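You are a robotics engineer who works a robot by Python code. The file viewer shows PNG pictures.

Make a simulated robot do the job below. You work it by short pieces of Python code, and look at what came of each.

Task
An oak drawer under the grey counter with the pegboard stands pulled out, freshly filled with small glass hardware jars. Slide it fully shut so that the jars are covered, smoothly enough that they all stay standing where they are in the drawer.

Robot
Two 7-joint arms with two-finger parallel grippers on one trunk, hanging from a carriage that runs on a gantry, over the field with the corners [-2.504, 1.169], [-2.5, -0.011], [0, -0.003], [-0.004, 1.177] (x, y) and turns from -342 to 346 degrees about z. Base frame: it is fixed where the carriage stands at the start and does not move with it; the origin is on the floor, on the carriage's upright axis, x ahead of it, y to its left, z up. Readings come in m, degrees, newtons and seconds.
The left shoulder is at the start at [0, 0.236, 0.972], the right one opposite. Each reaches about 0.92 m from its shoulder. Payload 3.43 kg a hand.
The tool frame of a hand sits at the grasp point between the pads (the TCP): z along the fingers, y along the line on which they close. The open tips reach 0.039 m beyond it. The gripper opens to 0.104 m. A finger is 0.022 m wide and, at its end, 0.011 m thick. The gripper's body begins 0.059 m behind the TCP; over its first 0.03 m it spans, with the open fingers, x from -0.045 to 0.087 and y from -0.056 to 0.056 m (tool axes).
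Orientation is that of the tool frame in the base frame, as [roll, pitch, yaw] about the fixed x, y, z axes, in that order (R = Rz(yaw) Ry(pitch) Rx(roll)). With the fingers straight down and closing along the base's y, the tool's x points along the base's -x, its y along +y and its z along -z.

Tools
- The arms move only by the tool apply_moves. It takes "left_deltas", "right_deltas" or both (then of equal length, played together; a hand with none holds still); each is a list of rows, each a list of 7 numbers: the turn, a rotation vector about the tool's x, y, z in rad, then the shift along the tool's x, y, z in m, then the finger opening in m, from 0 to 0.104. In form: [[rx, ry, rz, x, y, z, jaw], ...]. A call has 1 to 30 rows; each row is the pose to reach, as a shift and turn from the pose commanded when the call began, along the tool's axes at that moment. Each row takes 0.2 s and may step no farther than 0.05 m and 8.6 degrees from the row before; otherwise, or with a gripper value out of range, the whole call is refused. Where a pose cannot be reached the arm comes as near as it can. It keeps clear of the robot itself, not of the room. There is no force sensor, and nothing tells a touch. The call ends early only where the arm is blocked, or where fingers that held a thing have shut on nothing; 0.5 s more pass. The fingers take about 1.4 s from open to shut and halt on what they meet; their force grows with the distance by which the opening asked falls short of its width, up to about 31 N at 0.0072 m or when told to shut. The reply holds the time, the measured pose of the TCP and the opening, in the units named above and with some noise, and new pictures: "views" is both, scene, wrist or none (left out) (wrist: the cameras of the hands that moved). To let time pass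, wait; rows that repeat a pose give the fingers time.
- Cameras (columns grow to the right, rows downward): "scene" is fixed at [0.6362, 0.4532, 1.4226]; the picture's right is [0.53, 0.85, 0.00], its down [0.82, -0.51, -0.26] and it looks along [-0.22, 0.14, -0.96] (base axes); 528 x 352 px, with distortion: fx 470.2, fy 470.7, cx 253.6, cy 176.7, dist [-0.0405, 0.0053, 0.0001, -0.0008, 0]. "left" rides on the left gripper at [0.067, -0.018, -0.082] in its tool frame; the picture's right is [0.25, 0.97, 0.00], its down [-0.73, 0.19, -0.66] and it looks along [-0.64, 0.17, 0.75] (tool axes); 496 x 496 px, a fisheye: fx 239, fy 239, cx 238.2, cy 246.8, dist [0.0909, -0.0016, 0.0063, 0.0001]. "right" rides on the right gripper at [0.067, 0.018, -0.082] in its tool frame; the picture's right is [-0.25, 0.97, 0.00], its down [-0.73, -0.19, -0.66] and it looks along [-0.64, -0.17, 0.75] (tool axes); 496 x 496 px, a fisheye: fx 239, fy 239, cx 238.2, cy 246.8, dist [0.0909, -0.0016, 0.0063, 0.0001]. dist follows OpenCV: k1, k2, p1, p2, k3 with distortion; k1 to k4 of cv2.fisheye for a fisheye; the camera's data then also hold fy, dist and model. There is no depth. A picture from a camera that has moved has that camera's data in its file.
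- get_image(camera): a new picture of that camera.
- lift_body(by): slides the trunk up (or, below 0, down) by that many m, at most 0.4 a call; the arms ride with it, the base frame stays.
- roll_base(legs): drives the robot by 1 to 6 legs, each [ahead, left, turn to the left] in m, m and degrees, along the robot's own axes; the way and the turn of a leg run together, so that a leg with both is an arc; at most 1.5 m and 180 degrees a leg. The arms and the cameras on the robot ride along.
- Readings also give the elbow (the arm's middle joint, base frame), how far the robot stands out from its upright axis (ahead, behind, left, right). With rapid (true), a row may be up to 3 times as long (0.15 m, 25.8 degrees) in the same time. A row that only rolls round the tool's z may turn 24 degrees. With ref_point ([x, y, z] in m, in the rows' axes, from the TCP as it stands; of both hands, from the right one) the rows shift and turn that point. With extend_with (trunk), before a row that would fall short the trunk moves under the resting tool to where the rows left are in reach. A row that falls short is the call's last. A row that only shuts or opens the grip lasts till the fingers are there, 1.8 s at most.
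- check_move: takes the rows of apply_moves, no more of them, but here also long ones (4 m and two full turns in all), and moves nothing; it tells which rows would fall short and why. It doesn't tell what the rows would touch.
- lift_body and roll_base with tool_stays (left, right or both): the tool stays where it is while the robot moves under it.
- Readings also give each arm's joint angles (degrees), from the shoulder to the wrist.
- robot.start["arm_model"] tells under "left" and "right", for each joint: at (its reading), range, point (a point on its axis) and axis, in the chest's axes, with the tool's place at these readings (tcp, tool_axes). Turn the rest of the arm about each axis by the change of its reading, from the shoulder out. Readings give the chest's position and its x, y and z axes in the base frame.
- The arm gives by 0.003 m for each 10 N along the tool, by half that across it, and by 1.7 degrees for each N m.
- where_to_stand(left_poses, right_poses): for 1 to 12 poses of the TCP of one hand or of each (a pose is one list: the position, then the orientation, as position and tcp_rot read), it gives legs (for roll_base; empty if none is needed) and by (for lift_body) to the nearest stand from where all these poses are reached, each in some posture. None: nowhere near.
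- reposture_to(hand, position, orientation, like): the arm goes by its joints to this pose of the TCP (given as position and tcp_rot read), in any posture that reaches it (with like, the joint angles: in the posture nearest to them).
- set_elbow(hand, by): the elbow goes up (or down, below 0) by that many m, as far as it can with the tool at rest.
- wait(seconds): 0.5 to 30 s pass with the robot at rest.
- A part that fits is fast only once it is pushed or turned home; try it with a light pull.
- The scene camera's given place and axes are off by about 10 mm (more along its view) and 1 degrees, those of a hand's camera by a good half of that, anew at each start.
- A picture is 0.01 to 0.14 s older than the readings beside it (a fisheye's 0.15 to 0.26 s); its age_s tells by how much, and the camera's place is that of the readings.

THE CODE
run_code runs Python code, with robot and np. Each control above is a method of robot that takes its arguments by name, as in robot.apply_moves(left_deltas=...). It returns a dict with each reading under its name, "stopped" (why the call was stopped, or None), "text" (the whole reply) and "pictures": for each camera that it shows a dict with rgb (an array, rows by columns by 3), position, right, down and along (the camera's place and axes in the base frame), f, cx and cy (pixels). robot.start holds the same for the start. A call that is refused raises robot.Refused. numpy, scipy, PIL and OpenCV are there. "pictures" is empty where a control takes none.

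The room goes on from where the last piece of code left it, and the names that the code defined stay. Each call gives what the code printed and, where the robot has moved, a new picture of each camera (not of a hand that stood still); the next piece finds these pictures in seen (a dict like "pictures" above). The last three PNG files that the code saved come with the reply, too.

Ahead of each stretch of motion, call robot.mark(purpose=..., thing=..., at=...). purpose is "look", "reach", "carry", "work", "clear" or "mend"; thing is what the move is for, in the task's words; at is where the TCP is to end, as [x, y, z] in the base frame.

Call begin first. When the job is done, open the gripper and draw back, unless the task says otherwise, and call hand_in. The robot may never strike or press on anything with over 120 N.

Request:
begin()

```text
The code runs in /workdir/runs/start0.
time_s: 0.0
left_position: [0.3814, 0.4544, 0.5347]
left_tcp_rot: [179.9, 0.0, 180.0]
left_grip_width: 0.1041
left_joint angles: [29.9, -7.8, 28.0, 87.1, 128.3, 136.9, 98.4]
left_elbow: [0.0586, 0.2714, 0.6743]
right_position: [0.4729, 0.0528, 0.6466]
right_tcp_rot: [180.0, 0.1, -180.0]
right_grip_width: 0.1039
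right_joint angles: [-31.5, 36.3, -8.3, 90.0, 105.9, 163.8, 137.4]
right_elbow: [0.1749, -0.1302, 0.7172]
trunk travel left (down, up): [-0.226, 0.414]
robot x, y, heading: [0.0032, 0.0007, -0.1]
stands out: [0.536, 0.103, 0.521, 0.333]
chest position: [0.0006, -0.0002, 0.9715]
chest axes: [[1.0, 0.0, 0.0], [0.0, 1.0, 0.0], [0.0, 0.0, 1.0]]
at 0 s; pictures: scene, right, left
```

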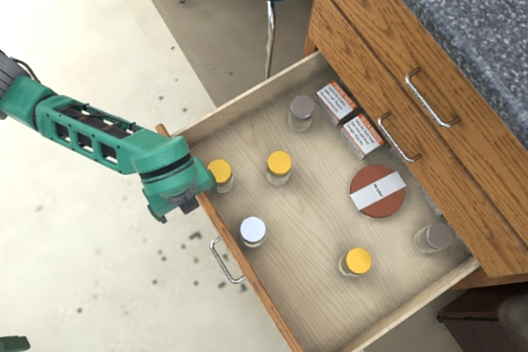

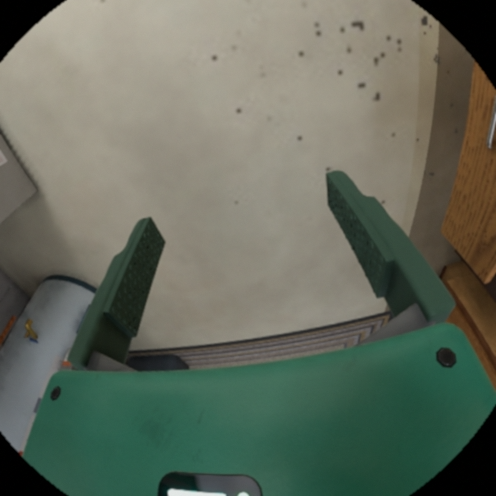

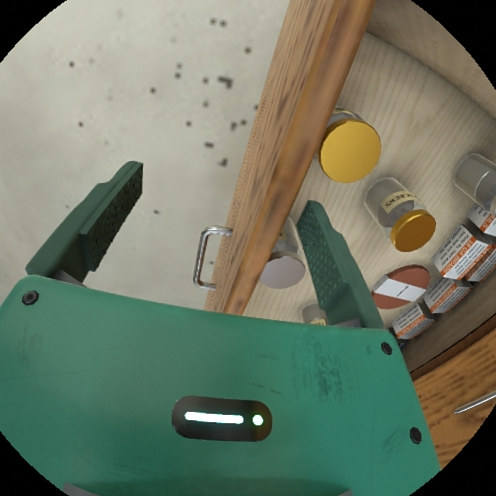

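```python
from PIL import Image
import cv2
s=robot.start
print({k:(v if k not in('pictures','text') else None) for k,v in s.items()})
P0=s['pictures']
for k,p in P0.items():
    print(k,{a:b for a,b in p.items() if a!='rgb'})
    im=Image.fromarray(p['rgb'])
    im.resize((im.width*3,im.height*3),Image.BICUBIC).save(f'{k}0.png')
```

```text
{'stopped': None, 'text': None, 'time_s': 0.0, 'left_position': [0.3814, 0.4544, 0.5347], 'left_tcp_rot': [179.9, 0.0, 180.0], 'left_grip_width': 0.1041, 'left_joint angles': [29.9, -7.8, 28.0, 87.1, 128.3, 136.9, 98.4], 'left_elbow': [0.0586, 0.2714, 0.6743], 'right_position': [0.4729, 0.0528, 0.6466], 'right_tcp_rot': [180.0, 0.1, -180.0], 'right_grip_width': 0.1039, 'right_joint angles': [-31.5, 36.3, -8.3, 90.0, 105.9, 163.8, 137.4], 'right_elbow': [0.1749, -0.1302, 0.7172], 'trunk travel left (down, up)': [-0.226, 0.414], 'robot x, y, heading': [0.0032, 0.0007, -0.1], 'stands out': [0.536, 0.103, 0.521, 0.333], 'chest position': [0.0006, -0.0002, 0.9715], 'chest axes': [[1.0, 0.0, 0.0], [0.0, 1.0, 0.0], [0.0, 0.0, 1.0]], 'pictures': None, 'arm_model': {'left': {'at': [29.91, -7.82, 28.03, 87.09, 128.28, 136.92, 98.37], 'range': [[-107.0, 107.0], [-66.0, 124.0], [-26.0, 95.0], [2.0, 147.0], [-164.0, 164.0], [-164.0, 164.0], [-172.0, 172.0]], 'point': [[0.0, 0.2359, 0.1028], [0.0, 0.2359, 0.0], [-0.0191, 0.2249, -0.1602], [0.0599, 0.2704, -0.299], [0.1693, 0.3333, -0.2989], [0.3812, 0.4552, -0.2228], [0.3812, 0.4552, -0.2928]], 'axis': [[0.0, 0.0, 1.0], [0.4987, -0.8668, 0.0], [0.4987, -0.8668, 0.0], [0.4987, -0.8668, 0.0], [-0.8276, -0.4761, -0.2974], [-0.8566, 0.126, 0.5003], [0.0001, 0.0, 1.0]], 'slides': [False, False, False, False, False, False, False], 'tcp': [0.3812, 0.4552, -0.4373], 'tool_axes': [[-1.0, 0.0001, 0.0001], [0.0001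, 1.0, 0.0], [-0.0001, 0.0, -1.0]]}, 'right': {'at': [-31.52, 36.31, -8.26, 89.98, 105.89, 163.79, 137.41], 'range': [[-107.0, 107.0], [-66.0, 124.0], [-26.0, 95.0], [2.0, 147.0], [-164.0, 164.0], [-164.0, 164.0], [-172.0, 172.0]], 'point': [[0.0, -0.2359, 0.1028], [0.0, -0.2359, 0.0], [0.0816, -0.1859, -0.1303], [0.1747, -0.1288, -0.2553], [0.2804, -0.064, -0.2318], [0.4731, 0.0542, -0.1115], [0.4731, 0.0542, -0.1815]], 'axis': [[0.0, 0.0, -1.0], [0.5227, -0.8525, 0.0], [0.5227, -0.8525, 0.0], [0.5227, -0.8525, 0.0], [0.7525, 0.4614, 0.47], [0.5861, 0.6376, -0.5001], [0.0001, 0.0001, -1.0]], 'slides': [False, False, False, False, False, False, False], 'tcp': [0.4731, 0.0542, -0.3259], 'tool_axes': [[-1.0, 0.0001, -0.0001], [0.0001, 1.0, 0.0001], [0.0001, 0.0001, -1.0]]}}}
scene {'position': array([0.6362, 0.4532, 1.4226]), 'right': array([0.525 , 0.8511, 0.    ]), 'down': array([ 0.8212, -0.5065, -0.2627]), 'along': array([-0.2236,  0.1379, -0.9649]), 'f': 470.2, 'cx': 253.6, 'cy': 176.7, 'fy': 470.7, 'dist': array([-0.0405,  0.0053,  0.0001, -0.0008,  0.    ]), 'model': 'radial', 'age_s': 0.093}
right {'position': array([0.4056, 0.0712, 0.7272]), 'right': array([ 2.541e-01,  9.672e-01, -1.000e-04]), 'down': array([ 0.731 , -0.192 ,  0.6549]), 'along': array([ 0.6333, -0.1664, -0.7557]), 'f': 239.0, 'cx': 238.2, 'cy': 246.8, 'fy': 239.0, 'dist': array([ 0.0909, -0.0016,  0.0063,  0.0001]), 'model': 'fisheye', 'age_s': 0.206}
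left {'position': array([0.3133, 0.4378, 0.6164]), 'right': array([-0.2534,  0.9674,  0.0012]), 'down': array([0.7294, 0.1903, 0.657 ]), 'along': array([ 0.6354,  0.1673, -0.7538]), 'f': 239.0, 'cx': 238.2, 'cy': 246.8, 'fy': 239.0, 'dist': array([ 0.0909, -0.0016,  0.0063,  0.0001]), 'model': 'fisheye', 'age_s': 0.242}
at 0 s; pictures: scene0.png, right0.png, left0.png
```

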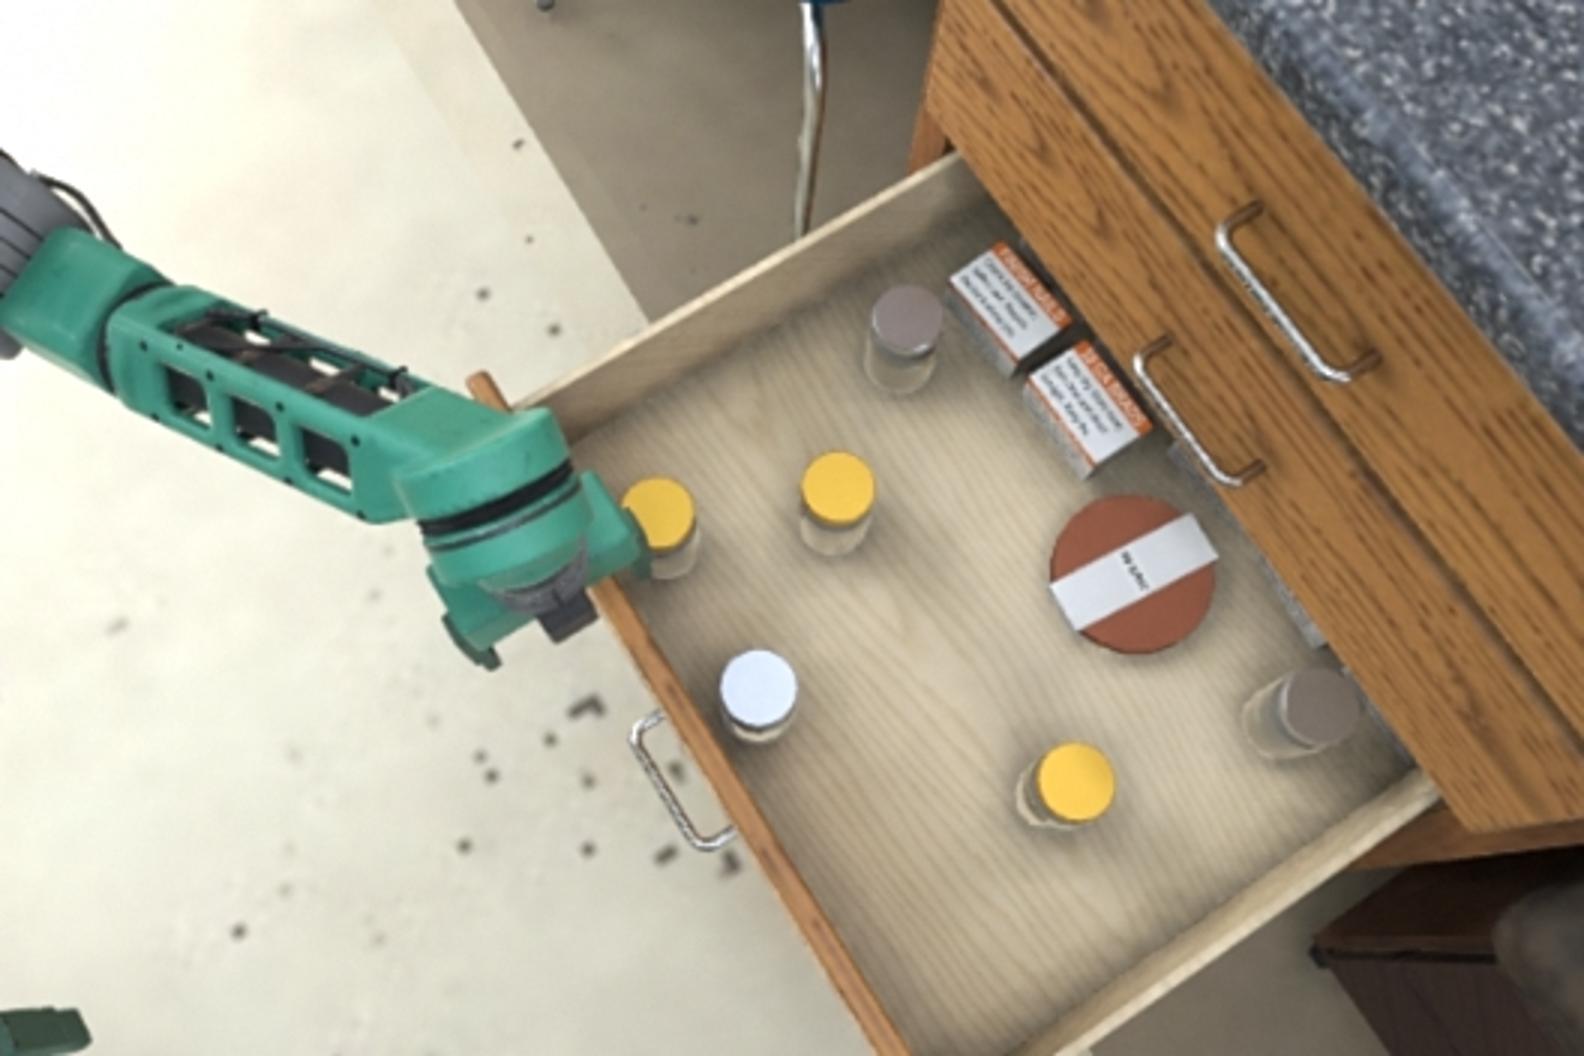

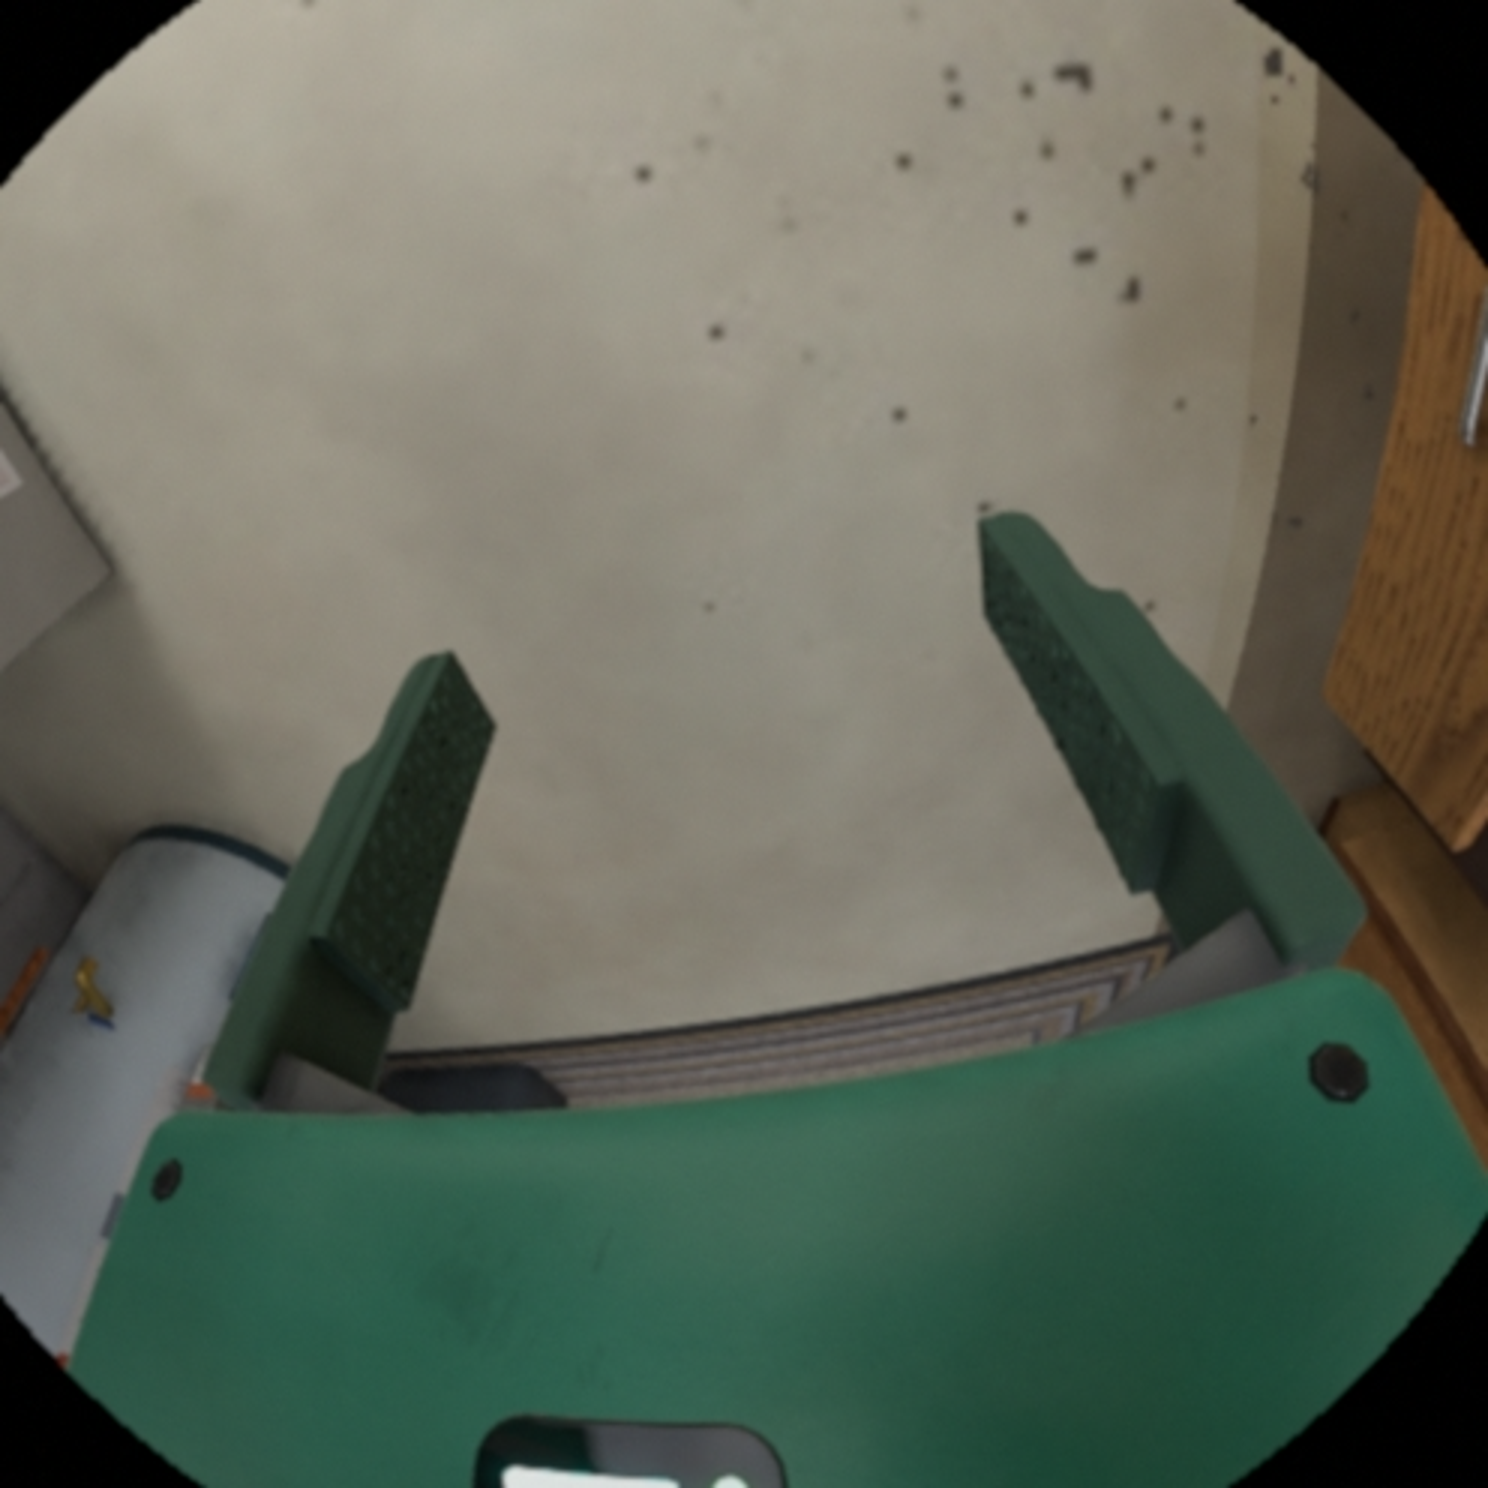

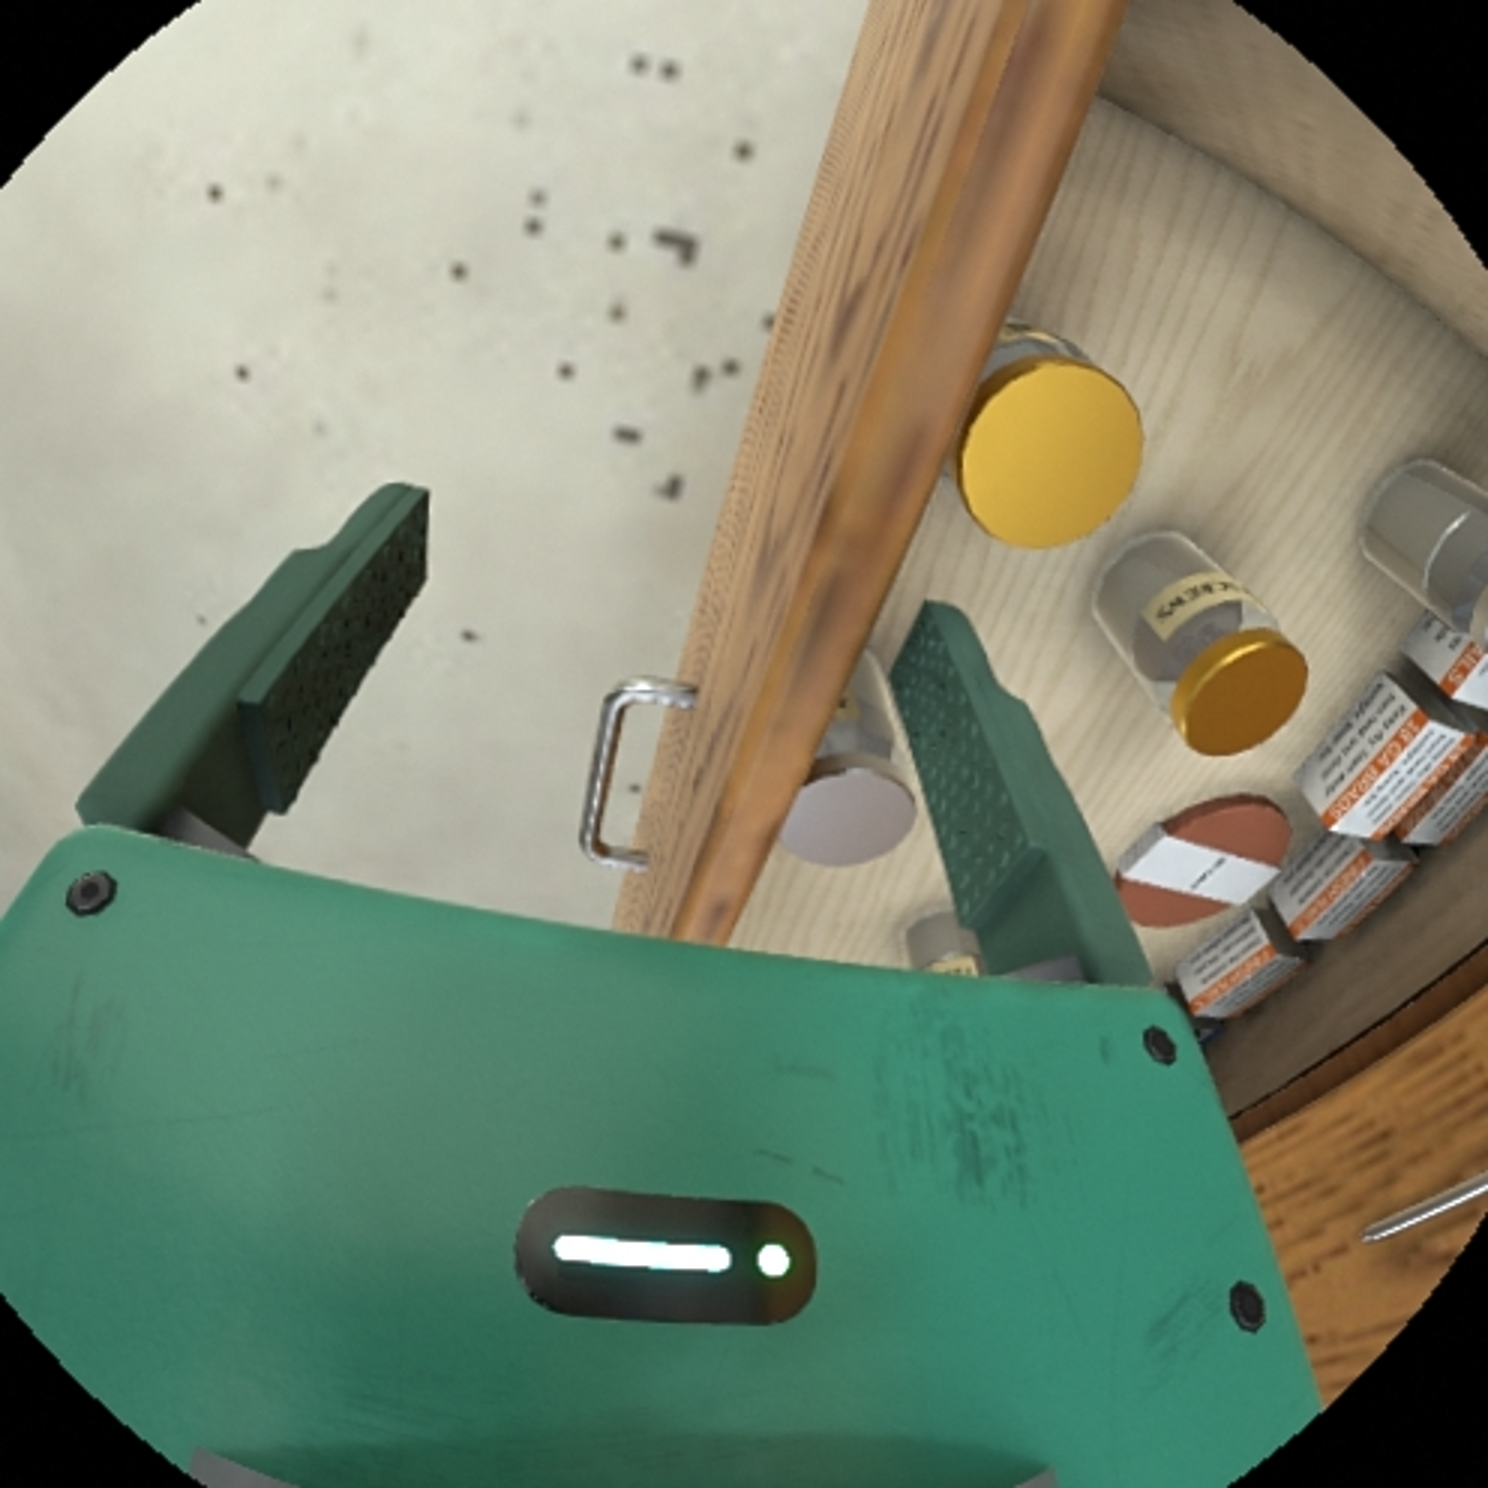

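```python
from scipy.spatial.transform import Rotation as Rot
from scipy.optimize import least_squares
def camR(p):
    R=np.stack([p['right'],p['down'],p['along']],1)
    u,_,vt=np.linalg.svd(R); return u@vt
def K(p): return np.array([[p['f'],0,p['cx']],[0,p['fy'],p['cy']],[0,0,1.]])
def ray(p,uv):
    uv=np.array(uv,float).reshape(1,1,2)
    if p['model']=='fisheye':
        x=(uv[0,0,0]-p['cx'])/p['f'];y=(uv[0,0,1]-p['cy'])/p['fy'];td=np.hypot(x,y);t=td;k=p['dist']
        for _ in range(30): t=td/(1+k[0]*t**2+k[1]*t**4+k[2]*t**6+k[3]*t**8)
        d=np.array([np.sin(t)*x/td,np.sin(t)*y/td,np.cos(t)])
    else:
        n=cv2.undistortPoints(uv,K(p),np.array(p['dist']))[0,0]; d=np.array([n[0],n[1],1]);d/=np.linalg.norm(d)
    return camR(p)@d
def proj(p,X):
    c=camR(p).T@(np.array(X)-p['position'])
    if p['model']=='fisheye':
        r=np.hypot(c[0],c[1]);t=np.arctan2(r,c[2]);k=p['dist'];td=t*(1+k[0]*t**2+k[1]*t**4+k[2]*t**6+k[3]*t**8)
        return np.array([p['cx']+p['f']*td*c[0]/r,p['cy']+p['fy']*td*c[1]/r])
    return cv2.projectPoints(c.reshape(1,3),np.zeros(3),np.zeros(3),K(p),np.array(p['dist']))[0][0,0]
def u3(u,v,s=3): return ((u+.5)/s-.5,(v+.5)/s-.5)
def tri(obs):
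    A=np.zeros((3,3));b=np.zeros(3)
    for p,uv in obs:
        d=ray(p,uv);M=np.eye(3)-np.outer(d,d);A+=M;b+=M@p['position']
    X=np.linalg.solve(A,b);return X,[np.round(proj(p,X)-uv,1) for p,uv in obs]
def onplane(p,uv,ax,val):
    d=ray(p,uv);return p['position']+d*(val-p['position'][ax])/d[ax]
fl={'A':dict(scene=(238,931),left=(214,192),right=(643,174)),'B':dict(scene=(464,845),left=(459,271),right=(903,161)),
'C':dict(scene=(491,775),left=(533,226),right=(954,100)),'D':dict(scene=(480,757),left=(538,197),right=(950,74)),
'E':dict(scene=(550,739),left=(616,241),right=(1027,89)),'F':dict(scene=(587,849),left=(566,371),right=(1020,217)),
'G':dict(scene=(666,854),left=(627,434),right=(1085,256)),'H':dict(scene=(730,864),left=(671,488),right=(1130,291)),
'I':dict(left=(242,372),right=(716,331))}
ob={'h1':dict(scene=(636,732),left=(620,693)),'h2':dict(scene=(704,845),left=(592,850)),'y1':dict(scene=(658,512),left=(1050,453)),'y2':dict(scene=(838,487),left=(1247,698)),'w':dict(scene=(758,688),left=(845,817)),'disc':dict(scene=(1134,571),left=(1205,872))}
for n,o in {**fl,**ob}.items():
    X,r=tri([(P0[c],u3(*uv)) for c,uv in o.items()]);print(n,X.round(4),r)
def adj(p,x):
    q=dict(p);R=Rot.from_rotvec(x[:3]).as_matrix()@camR(p);q['right'],q['down'],q['along']=R.T;q['position']=p['position']+x[3:];return q
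cams=['scene','left','right'];allp={**fl,**ob}
X0=np.array([tri([(P0[c],u3(*uv)) for c,uv in o.items()])[0] for o in allp.values()])
def res(x):
    r=[];Q={}
    for i,c in enumerate(cams):
        Q[c]=adj(P0[c],x[6*i:6*i+6]);s=1 if c=='scene' else .6
        r+=list(x[6*i:6*i+3]/(np.radians(.7)*s))+list(x[6*i+3:6*i+6]/(.007*s))
    Xs=x[18:].reshape(-1,3)
    for (n,o),X in zip(allp.items(),Xs):
        for c,uv in o.items(): r+=list((proj(Q[c],X)-u3(*uv))/(.5 if n in fl else 1))
        if n in fl:r.append(X[2]/.001)
    return np.array(r)
sol=least_squares(res,np.r_[np.zeros(18),X0.ravel()]);print(sol.cost,sol.x[:18].reshape(3,6).round(4))
Q0={c:adj(P0[c],sol.x[6*i:6*i+6]) for i,c in enumerate(cams)}
for n,X in zip(allp,sol.x[18:].reshape(-1,3)):print(n,X.round(4))
```

```text
A [ 0.3672  0.0071 -0.0322] [array([ 1.2, -4.3]), array([-0.5,  0.7]), array([-1.8,  3.4])]
B [ 0.4108  0.2419 -0.0237] [array([ 0.6, -4.6]), array([-1.1,  0.9]), array([-1.7,  3.4])]
C [ 0.3642  0.2984 -0.0202] [array([ 0.3, -4.5]), array([-1.4,  0.9]), array([-1.3,  3.5])]
D [ 0.3415  0.2982 -0.0193] [array([ 0.2, -4.9]), array([-1.6,  1.1]), array([-1.4,  3.7])]
E [ 0.3633  0.367  -0.0165] [array([-0.2, -4.7]), array([-1.3,  1.2]), array([-1.3,  3.6])]
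F [ 0.4786  0.3458 -0.0216] [array([ 0.5, -4.9]), array([-1.1,  1. ]), array([-1.9,  3.3])]
G [ 0.5239  0.4099 -0.0222] [array([ 0.1, -4.8]), array([-0.7,  1.3]), array([-2.1,  3. ])]
H [ 0.5656  0.4597 -0.0248] [array([ 0.1, -4.9]), array([-0.7,  1. ]), array([-2.1,  3.1])]
I [ 0.5216  0.0418 -0.0201] [array([-0.1, -0.5]), array([0.2, 0.4])]
h1 [0.4798 0.4436 0.4019] [array([ 0.3, -0.2]), array([-0.7, -0.1])]
h2 [0.574  0.4451 0.4013] [array([ 0.7, -0.5]), array([-1.2, -0.2])]
y1 [0.3493 0.5413 0.4243] [array([ 0.4, -1.8]), array([-4.5,  1.5])]
y2 [0.4025 0.6636 0.4294] [array([ 0.1, -2.3]), array([-4.3,  1.4])]
w [0.5007 0.5361 0.4253] [array([ 1. , -1.4]), array([-3.,  0.])]
disc [0.5654 0.8396 0.3551] [array([ 0.3, -2. ]), array([-2.3,  0.4])]
7.933176388267506 [[ 0.0076  0.0108  0.0021 -0.0043 -0.0046 -0.0106]
 [-0.0077 -0.0035  0.0012 -0.0003  0.0012  0.0083]
 [ 0.0015 -0.0045 -0.0026  0.0018  0.0005  0.001 ]]
A [ 0.3661  0.0182 -0.    ]
B [ 0.408   0.2447 -0.    ]
C [ 0.3624  0.2998 -0.    ]
D [ 3.400e-01  2.997e-01 -1.000e-04]
E [3.612e-01 3.672e-01 1.000e-04]
F [4.742e-01 3.463e-01 1.000e-04]
G [ 0.5183  0.4089 -0.    ]
H [ 5.587e-01  4.572e-01 -3.000e-04]
I [ 0.5226  0.0435 -0.    ]
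h1 [0.4697 0.4442 0.4243]
h2 [0.5609 0.4464 0.4215]
y1 [0.345  0.5382 0.4431]
y2 [0.396  0.6588 0.4437]
w [0.4903 0.534  0.4435]
disc [0.5546 0.8309 0.3702]
at 0 s; pictures: none, as the robot has not moved
```

```python
S,L,Rr=Q0['scene'],Q0['left'],Q0['right']
def plane(p,pts):
    D=np.array([ray(p,u3(*q)) for q in pts]);n=np.linalg.svd(D)[2][-1];return n,n@p['position']
def hit(p,uv,pl):
    d=ray(p,u3(*uv));return p['position']+d*(pl[1]-pl[0]@p['position'])/(pl[0]@d)
pl=plane(L,[(1128,0),(985,365),(865,650),(728,945)])
print('inner top edge',[hit(S,q,pl).round(4) for q in [(487,372),(620,590),(740,785),(912,1054)]])
for z in (0.47,0.49,0.51):
    print(z)
    for n,q in dict(front_a=(470,378),front_a2=(487,372),front_b=(880,1054),sideL0=(520,402),sideL1=(955,153),sideR0=(1060,1052),sideR1=(1440,797),up_bl=(925,105),up_br=(1472,830),up_m=(1200,467)).items():
        print('  ',n,onplane(S,u3(*q),2,z).round(4))
# right cam
for n,q in dict(hend=(1470,440),cbot=(1325,695),ctop=(1458,850),bot=(1425,190)).items():
    print(n,onplane(Rr,u3(*q),1,0.445 if n=='hend' else 0.48).round(4))
im=Image.fromarray(P0['scene']['rgb'])
im.crop((290,0,528,330)).resize((238*4,330*4),Image.LANCZOS).save('a.png')
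im.crop((130,110,330,352)).resize((200*5,242*5),Image.LANCZOS).save('b.png')
```

```text
inner top edge [array([0.2163, 0.4827, 0.5103]), array([0.399 , 0.4837, 0.5153]), array([0.548 , 0.4849, 0.5183]), array([0.7392, 0.4899, 0.5135])]
0.47
   front_a [0.1953 0.4716 0.47  ]
   front_a2 [0.1977 0.4843 0.47  ]
   front_b [0.7338 0.4746 0.47  ]
   sideL0 [0.2303 0.4934 0.47  ]
   sideL1 [0.2257 0.8703 0.47  ]
   sideR0 [0.7929 0.5722 0.47  ]
   sideR1 [0.7958 0.8796 0.47  ]
   up_bl [0.1792 0.8739 0.47  ]
   up_br [0.8242 0.8843 0.47  ]
   up_m [0.5243 0.8793 0.47  ]
0.49
   front_a [0.2046 0.4712 0.49  ]
   front_a2 [0.2069 0.4835 0.49  ]
   front_b [0.7316 0.4741 0.49  ]
   sideL0 [0.2389 0.4925 0.49  ]
   sideL1 [0.2343 0.8613 0.49  ]
   sideR0 [0.7894 0.5696 0.49  ]
   sideR1 [0.7923 0.8704 0.49  ]
   up_bl [0.1888 0.8648 0.49  ]
   up_br [0.8202 0.875  0.49  ]
   up_m [0.5266 0.8701 0.49  ]
0.51
   front_a [0.2139 0.4707 0.51  ]
   front_a2 [0.2161 0.4828 0.51  ]
   front_b [0.7294 0.4735 0.51  ]
   sideL0 [0.2474 0.4915 0.51  ]
   sideL1 [0.2429 0.8524 0.51  ]
   sideR0 [0.786  0.5669 0.51  ]
   sideR1 [0.7888 0.8613 0.51  ]
   up_bl [0.1984 0.8558 0.51  ]
   up_br [0.8161 0.8658 0.51  ]
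   up_m [0.5288 0.861  0.51  ]
hend [0.5586 0.445  0.4293]
cbot [0.8135 0.48   0.3423]
ctop [0.8112 0.48   0.5132]
bot [0.4418 0.48   0.3355]
at 0 s; pictures: a.png, b.png
```

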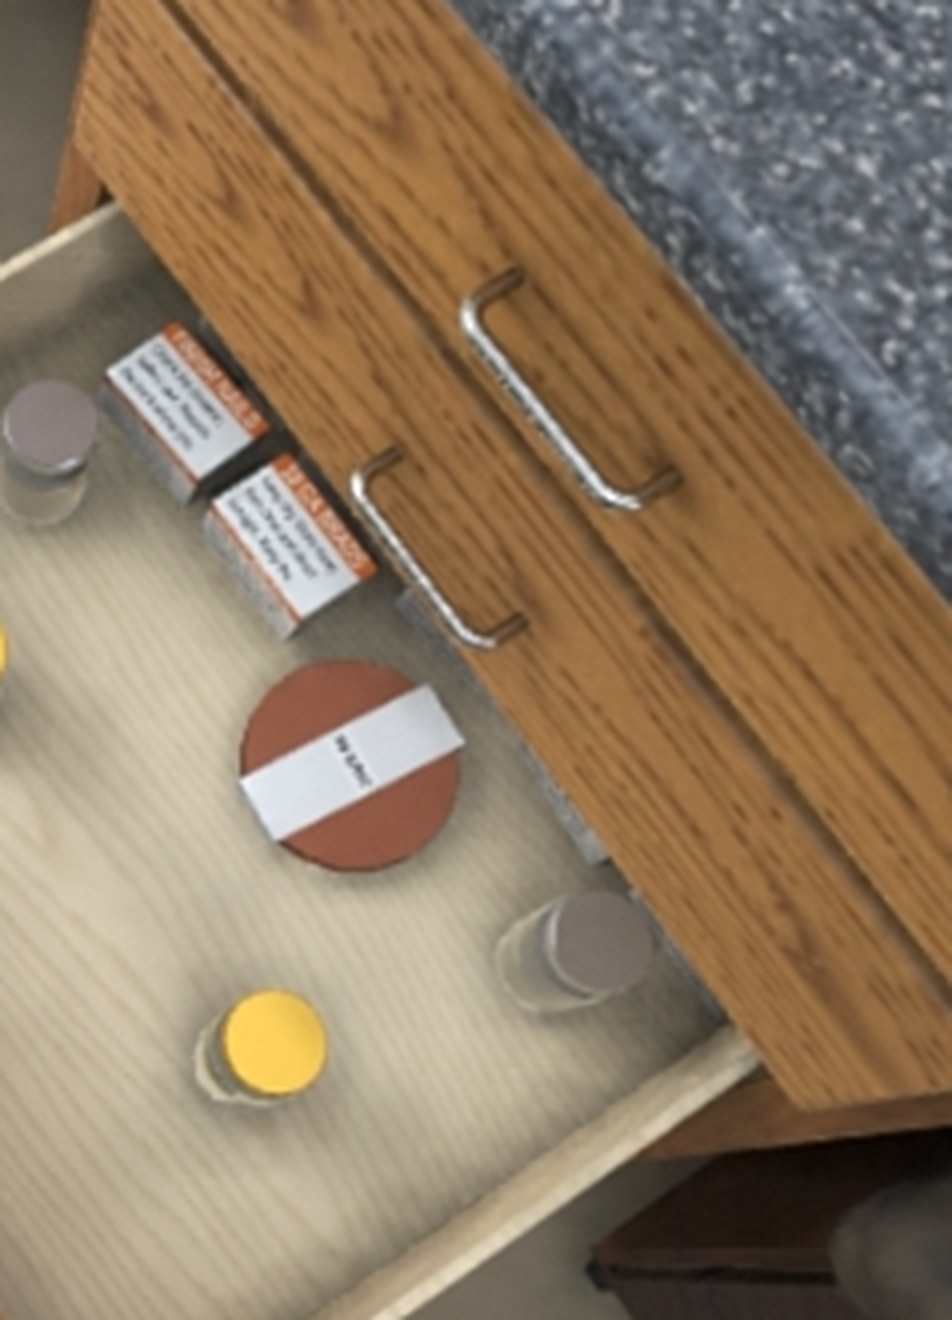

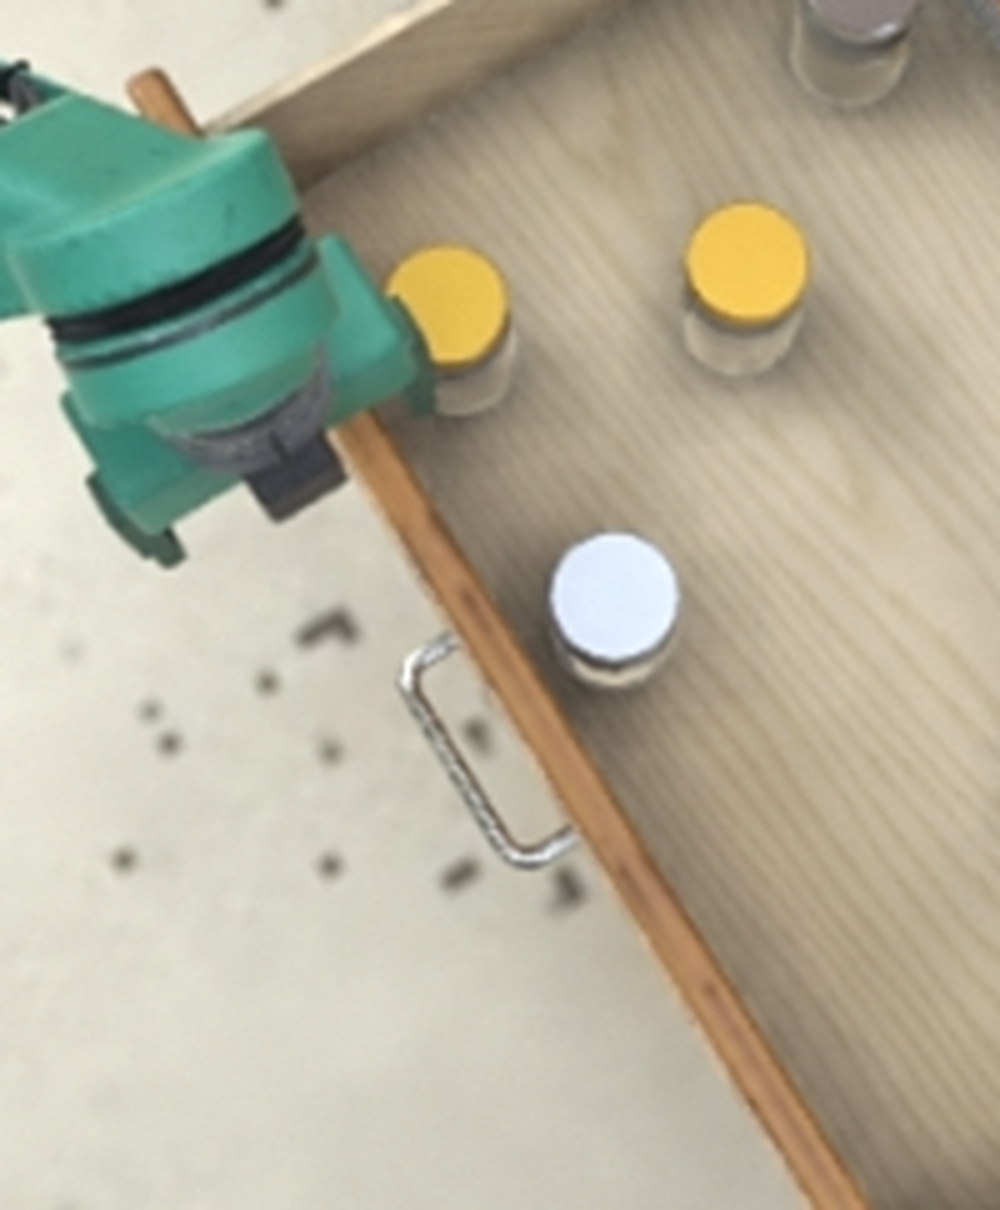

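```python
am=s['arm_model']['left']
def fk(q,chest):
    T=np.eye(4);pts=[]
    for i in range(7):
        a=np.array(am['axis'][i]);a/=np.linalg.norm(a);p=np.array(am['point'][i])
        pts.append(T[:3,:3]@p+T[:3,3]+chest)
        R=Rot.from_rotvec(a*np.radians(q[i]-am['at'][i])).as_matrix();M=np.eye(4);M[:3,:3]=R;M[:3,3]=p-R@p;T=T@M
    return T[:3,:3]@np.array(am['tcp'])+T[:3,3]+chest,T[:3,:3]@np.array(am['tool_axes']).T,np.array(pts)
rg=np.array(am['range'])
def ik(p,R,q0,chest):
    def f(q):
        P,RR,_=fk(q,chest);return np.r_[(P-p)*1000,Rot.from_matrix(RR@R.T).as_rotvec()*300,(q-q0)*.01]
    r=least_squares(f,np.clip(q0,rg[:,0]+.1,rg[:,1]-.1),bounds=(rg[:,0],rg[:,1]));return r.x,np.linalg.norm(r.fun[:6])
Rdown=np.diag([-1.,1,-1])
def Rg(yaw,pitch):
    return Rot.from_euler('z',.19,degrees=True).as_matrix()@Rot.from_euler('x',90-pitch,degrees=True).as_matrix()@Rdown@Rot.from_euler('y',-yaw,degrees=True).as_matrix()
def eul(R):return Rot.from_matrix(R).as_euler('xyz',degrees=True)
for yaw,pitch,dz in [(20,0,-.2),(30,0,-.2),(30,10,-.2),(25,10,-.2),(35,10,-.18)]:
    R=Rg(yaw,pitch);print(yaw,pitch,dz,R[:,2].round(2));q=np.array(am['at'])
    for y in (.37,.43,.62,.82):
        q,e=ik(np.array([.505,y,.425]),R,q,np.array([0,0,.9715+dz]));pts=fk(q,np.array([0,0,.9715+dz]))[2]
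        print('  ',y,q.round(0),round(e,1),pts[3].round(2),pts[5].round(2))
R=Rg(30,10)
print(robot.where_to_stand(left_poses=[[.505,y,.425,*eul(R)] for y in (.37,.6,.83)])['text'])
```

```text
20 0 -0.2 [ 0.34  0.94 -0.  ]
   0.37 [ -9.  -4.  16.  78.  62.  95. 151.] 0.0 [0.06 0.23 0.46] [0.43 0.17 0.43]
   0.43 [ -1.  -5.  16.  79.  66.  85. 155.] 0.0 [0.06 0.23 0.46] [0.43 0.23 0.43]
   0.62 [ 23.   3.  14.  72.  75.  55. 166.] 0.0 [0.09 0.27 0.47] [0.43 0.42 0.43]
   0.82 [ 41.  37. -13.  63.  82.  33. 172.] 22.3 [0.15 0.37 0.51] [0.43 0.61 0.45]
30 0 -0.2 [ 0.5   0.87 -0.  ]
   0.37 [ -7. -10.  16.  85.  68.  80. 156.] 0.0 [0.02 0.23 0.46] [0.4  0.18 0.43]
   0.43 [  1. -11.  16.  86.  72.  69. 160.] 0.0 [0.02 0.24 0.45] [0.4  0.24 0.43]
   0.62 [ 26.  -2.  14.  77.  80.  39. 169.] 0.0 [0.06 0.27 0.46] [0.4  0.43 0.43]
   0.82 [ 45.  34. -13.  67.  90.  17. 172.] 20.5 [0.13 0.36 0.5 ] [0.39 0.63 0.45]
30 10 -0.2 [ 0.5   0.85 -0.15]
   0.37 [ -7. -11.  17.  90.  79.  81. 152.] 0.0 [0.02 0.23 0.46] [0.4  0.19 0.46]
   0.43 [  2. -12.  17.  90.  84.  70. 154.] 0.0 [0.02 0.24 0.46] [0.4  0.25 0.46]
   0.62 [ 27.  -3.  17.  81. 102.  41. 153.] 0.0 [0.06 0.27 0.46] [0.4  0.44 0.46]
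   0.82 [ 45.  25.   8.  54. 109.  18. 159.] 0.0 [0.13 0.37 0.51] [0.4  0.64 0.46]
25 10 -0.2 [ 0.42  0.89 -0.16]
   0.37 [ -8.  -8.  18.  86.  75.  88. 150.] 0.0 [0.04 0.23 0.46] [0.41 0.18 0.46]
   0.43 [  0.  -9.  18.  87.  81.  78. 152.] 0.0 [0.04 0.24 0.46] [0.41 0.24 0.46]
   0.62 [ 25.  -1.  16.  79.  96.  49. 154.] 0.0 [0.07 0.27 0.46] [0.41 0.43 0.46]
   0.82 [ 43.  27.   7.  52. 100.  26. 163.] 0.0 [0.14 0.37 0.52] [0.41 0.63 0.46]
35 10 -0.18 [ 0.57  0.81 -0.14]
   0.37 [ -6. -13.  16.  91.  81.  72. 158.] 0.0 [0.01 0.24 0.47] [0.38 0.2  0.46]
   0.43 [  3. -14.  16.  91.  86.  62. 159.] 0.0 [0.01 0.24 0.47] [0.38 0.26 0.46]
   0.62 [ 29.  -4.  16.  80. 104.  32. 157.] 0.0 [0.05 0.26 0.48] [0.38 0.45 0.46]
   0.82 [ 47.  27.   5.  53. 107.   9. 165.] 0.0 [0.13 0.38 0.53] [0.38 0.65 0.46]
legs: [[-0.0005, 0.15, 0.0]]
by: -0.2
at 0 s; pictures: scene
```

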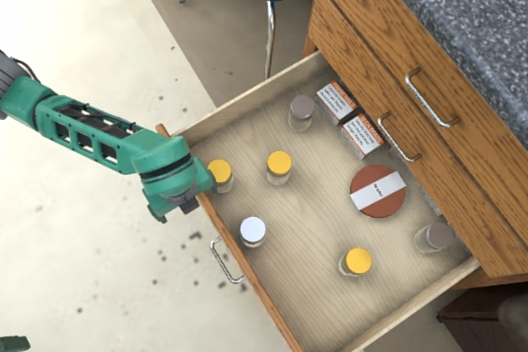

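```python
from scipy.spatial.transform import Slerp
from PIL import ImageDraw
def mj(t):t=np.clip(t,0,1);return t**3*(10-15*t+6*t*t)
def ss(t):t=np.clip(t,0,1);return t*t*(3-2*t)
def rows_from(p0,R0,poses):
    return [[*Rot.from_matrix(R0.T@R).as_rotvec(),*(R0.T@(p-p0)),j] for p,R,j in poses]
p0=np.array([0.3815,0.4548,0.5345]);R0=Rdown.copy()
RG=Rg(25,12)
pre=np.array([0.495,0.388,0.633])
N=22;poses=[];sl=Slerp([0,1],Rot.from_matrix([R0,RG]))
q=np.array(am['at'])
for i in range(1,N+1):
    t=i/N
    z=p0[2]+(pre[2]-p0[2])*ss(t/.45)
    u=ss((t-.18)/.82)
    p=np.array([p0[0]+(pre[0]-p0[0])*u,p0[1]+(pre[1]-p0[1])*u,z])
    j=0.104+(0.04-0.104)*ss((t-.3)/.6)
    R=sl(u).as_matrix();poses.append((p,R,j))
    q,e=ik(p,R,q,np.array([0,0,.9715]));print(i,p.round(3),q.round(0),round(e,1),fk(q,np.array([0,0,.9715]))[2][5].round(3))
rows=rows_from(p0,R0,poses)
ext=[(np.array([.507,y,.628]),RG,.04) for y in (.43,.53,.63,.73,.80,.83,.85)]
print(robot.check_move(left_deltas=rows_from(p0,R0,poses+ext))['text'])
im=Image.fromarray(P0['scene']['rgb']).resize((1584,1056),Image.BICUBIC);d=ImageDraw.Draw(im)
w=np.array([.3812,.4552,.7487])
for r in (0.002,.05,.08):
    d.line([tuple(proj(S,w+r*(np.cos(a)*S['right']+np.sin(a)*S['down']))*3+1) for a in np.linspace(0,6.3,40)],fill='red')
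im.crop((0,100,800,800)).save('a.png')
```

```text
1 [0.382 0.455 0.537] [ 30.  -8.  28.  87. 128. 138.  98.] 0.0 [0.381 0.455 0.752]
2 [0.382 0.455 0.545] [ 30.  -8.  30.  87. 126. 139.  97.] 0.0 [0.381 0.455 0.759]
3 [0.382 0.455 0.556] [ 30.  -9.  31.  87. 124. 142.  95.] 0.0 [0.381 0.455 0.771]
4 [0.382 0.455 0.57 ] [ 30.  -9.  34.  87. 122. 146.  92.] 0.0 [0.381 0.455 0.784]
5 [0.383 0.454 0.584] [ 29. -10.  36.  87. 119. 148.  90.] 0.0 [0.382 0.451 0.799]
6 [0.386 0.452 0.599] [ 28. -11.  38.  88. 116. 149.  89.] 0.0 [0.383 0.442 0.813]
7 [0.39  0.45  0.613] [ 27. -11.  39.  89. 114. 149.  89.] 0.0 [0.384 0.428 0.826]
8 [0.396 0.446 0.624] [ 24. -12.  39.  92. 113. 146.  91.] 0.0 [0.385 0.41  0.835]
9 [0.403 0.442 0.631] [ 22. -12.  38.  94. 112. 142.  95.] 0.0 [0.387 0.388 0.838]
10 [0.411 0.437 0.633] [ 18. -12.  36.  96. 112. 135. 100.] 0.0 [0.388 0.365 0.834]
11 [0.42  0.432 0.633] [ 15. -13.  33.  98. 111. 128. 105.] 0.0 [0.39  0.34  0.824]
12 [0.429 0.427 0.633] [ 11. -14.  31. 100. 110. 121. 111.] 0.0 [0.391 0.315 0.812]
13 [0.438 0.421 0.633] [  8. -14.  29. 100. 107. 115. 116.] 0.0 [0.392 0.292 0.798]
14 [0.448 0.416 0.633] [  5. -14.  28. 100. 104. 109. 121.] 0.0 [0.394 0.27  0.781]
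15 [0.457 0.41  0.633] [  2. -14.  26.  99. 101. 103. 126.] 0.0 [0.395 0.251 0.763]
16 [0.466 0.405 0.633] [ -0. -14.  24.  98.  97.  98. 131.] 0.0 [0.397 0.235 0.744]
17 [0.474 0.401 0.633] [ -2. -13.  22.  96.  93.  94. 136.] 0.0 [0.398 0.222 0.726]
18 [0.481 0.396 0.633] [ -3. -12.  21.  95.  88.  91. 140.] 0.0 [0.4   0.213 0.709]
19 [0.487 0.393 0.633] [ -4. -12.  20.  93.  85.  89. 143.] 0.0 [0.402 0.206 0.694]
20 [0.491 0.39  0.633] [ -5. -11.  19.  92.  82.  87. 146.] 0.0 [0.404 0.201 0.683]
21 [0.494 0.389 0.633] [ -5. -11.  18.  91.  80.  86. 147.] 0.0 [0.405 0.198 0.676]
22 [0.495 0.388 0.633] [ -5. -10.  18.  91.  79.  86. 148.] 0.0 [0.405 0.198 0.673]
every row is in reach
at 0 s; pictures: scene, a.png
```

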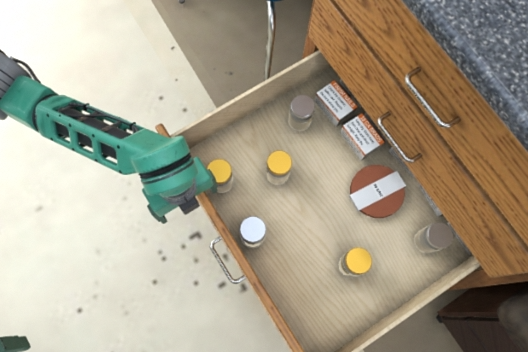

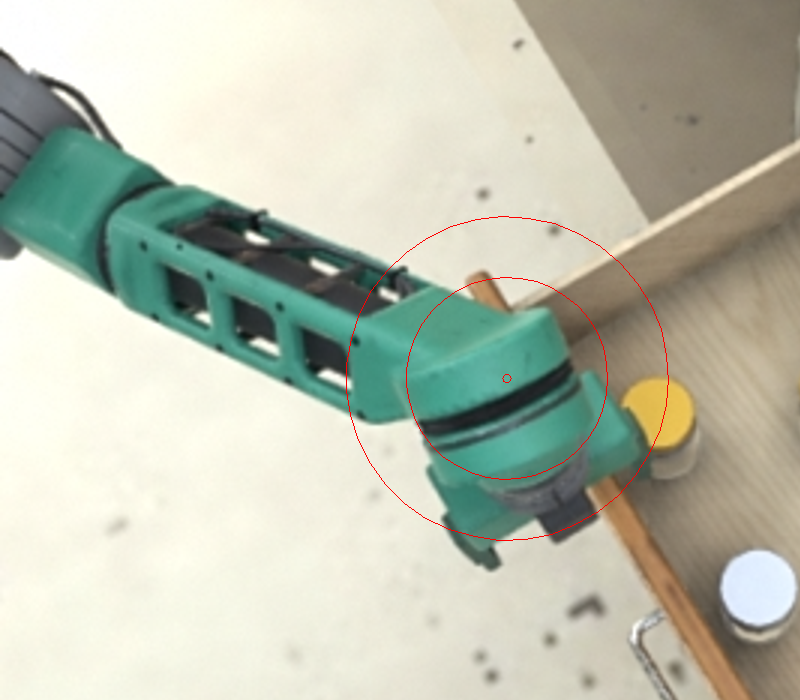

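```python
pre=np.array([0.49,0.38,0.633])
poses=[]
for i in range(1,N+1):
    t=i/N
    z=p0[2]+(pre[2]-p0[2])*ss(t/.45);u=ss((t-.18)/.82)
    poses.append((np.array([p0[0]+(pre[0]-p0[0])*u,p0[1]+(pre[1]-p0[1])*u,z]),sl(u).as_matrix(),0.104+(0.04-0.104)*ss((t-.3)/.6)))
robot.mark(purpose="reach",thing="handle of the open oak drawer",at=[0.49,0.38,0.433])
r=robot.apply_moves(left_deltas=rows_from(p0,R0,poses));print(r['text'])
```

```text
time_s: 4.8
left_position: [0.4888, 0.3802, 0.6328]
left_tcp_rot: [101.0, 4.9, 155.7]
left_grip_width: 0.0405
left_joint angles: [-6.6, -10.5, 16.3, 92.6, 78.4, 87.5, 147.2]
left_elbow: [0.0225, 0.2318, 0.6545]
right_position: [0.4729, 0.0529, 0.6465]
right_tcp_rot: [180.0, 0.1, -180.0]
right_grip_width: 0.1039
right_joint angles: [-31.5, 36.3, -8.3, 90.0, 105.9, 163.8, 137.4]
right_elbow: [0.1749, -0.1302, 0.7172]
left joints allow a turn about the tool's z of: [330.0, -20.0]
trunk travel left (down, up): [-0.226, 0.414]
robot x, y, heading: [0.0032, 0.0007, -0.1]
stands out: [0.536, 0.1, 0.416, 0.333]
chest position: [0.0005, -0.0002, 0.9715]
chest axes: [[1.0, 0.0, 0.0], [0.0, 1.0, 0.0], [0.0, 0.0, 1.0]]
at 5 s; pictures: scene, left
```

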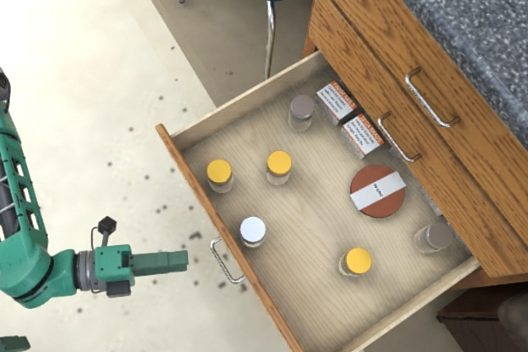

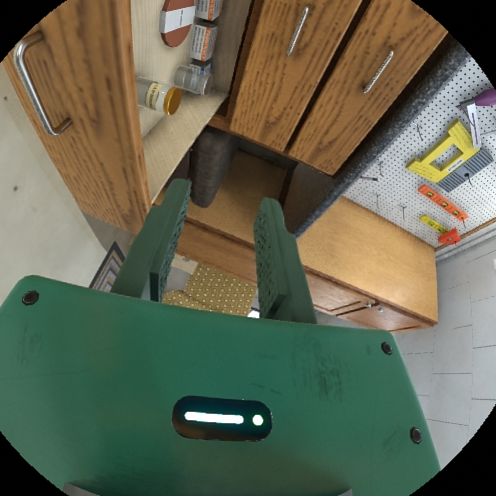

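```python
P1=dict(seen)
r=robot.lift_body(by=-0.2);print(r['text'])
P2={c:(lambda g:g['pictures'][c])(robot.get_image(camera=c)) for c in ('scene','left','right')}
for n,p in (('a',P1['left']),('b',P2['left']),('c',P2['scene'])):
    im=Image.fromarray(p['rgb']);im.resize((im.width*3,im.height*3),Image.BICUBIC).save(n+'.png')
```

```text
time_s: 7.8
left_position: [0.49, 0.3806, 0.4331]
left_tcp_rot: [101.0, 4.9, 155.7]
left_grip_width: 0.0405
left_joint angles: [-6.6, -10.4, 16.1, 92.7, 78.4, 87.5, 147.2]
left_elbow: [0.022, 0.2314, 0.4557]
right_position: [0.4744, 0.0553, 0.447]
right_tcp_rot: [180.0, 0.1, -180.0]
right_grip_width: 0.1039
right_joint angles: [-31.6, 36.4, -8.4, 89.9, 106.1, 163.5, 137.7]
right_elbow: [0.1754, -0.1292, 0.5187]
trunk travel left (down, up): [-0.026, 0.614]
robot x, y, heading: [0.0032, 0.0007, -0.1]
stands out: [0.536, 0.099, 0.416, 0.333]
chest position: [0.0012, 0.0003, 0.7707]
chest axes: [[1.0, 0.0, 0.0001], [0.0, 1.0, 0.0], [-0.0001, 0.0, 1.0]]
at 8 s; pictures: scene, right, left, a.png, b.png, c.png
```

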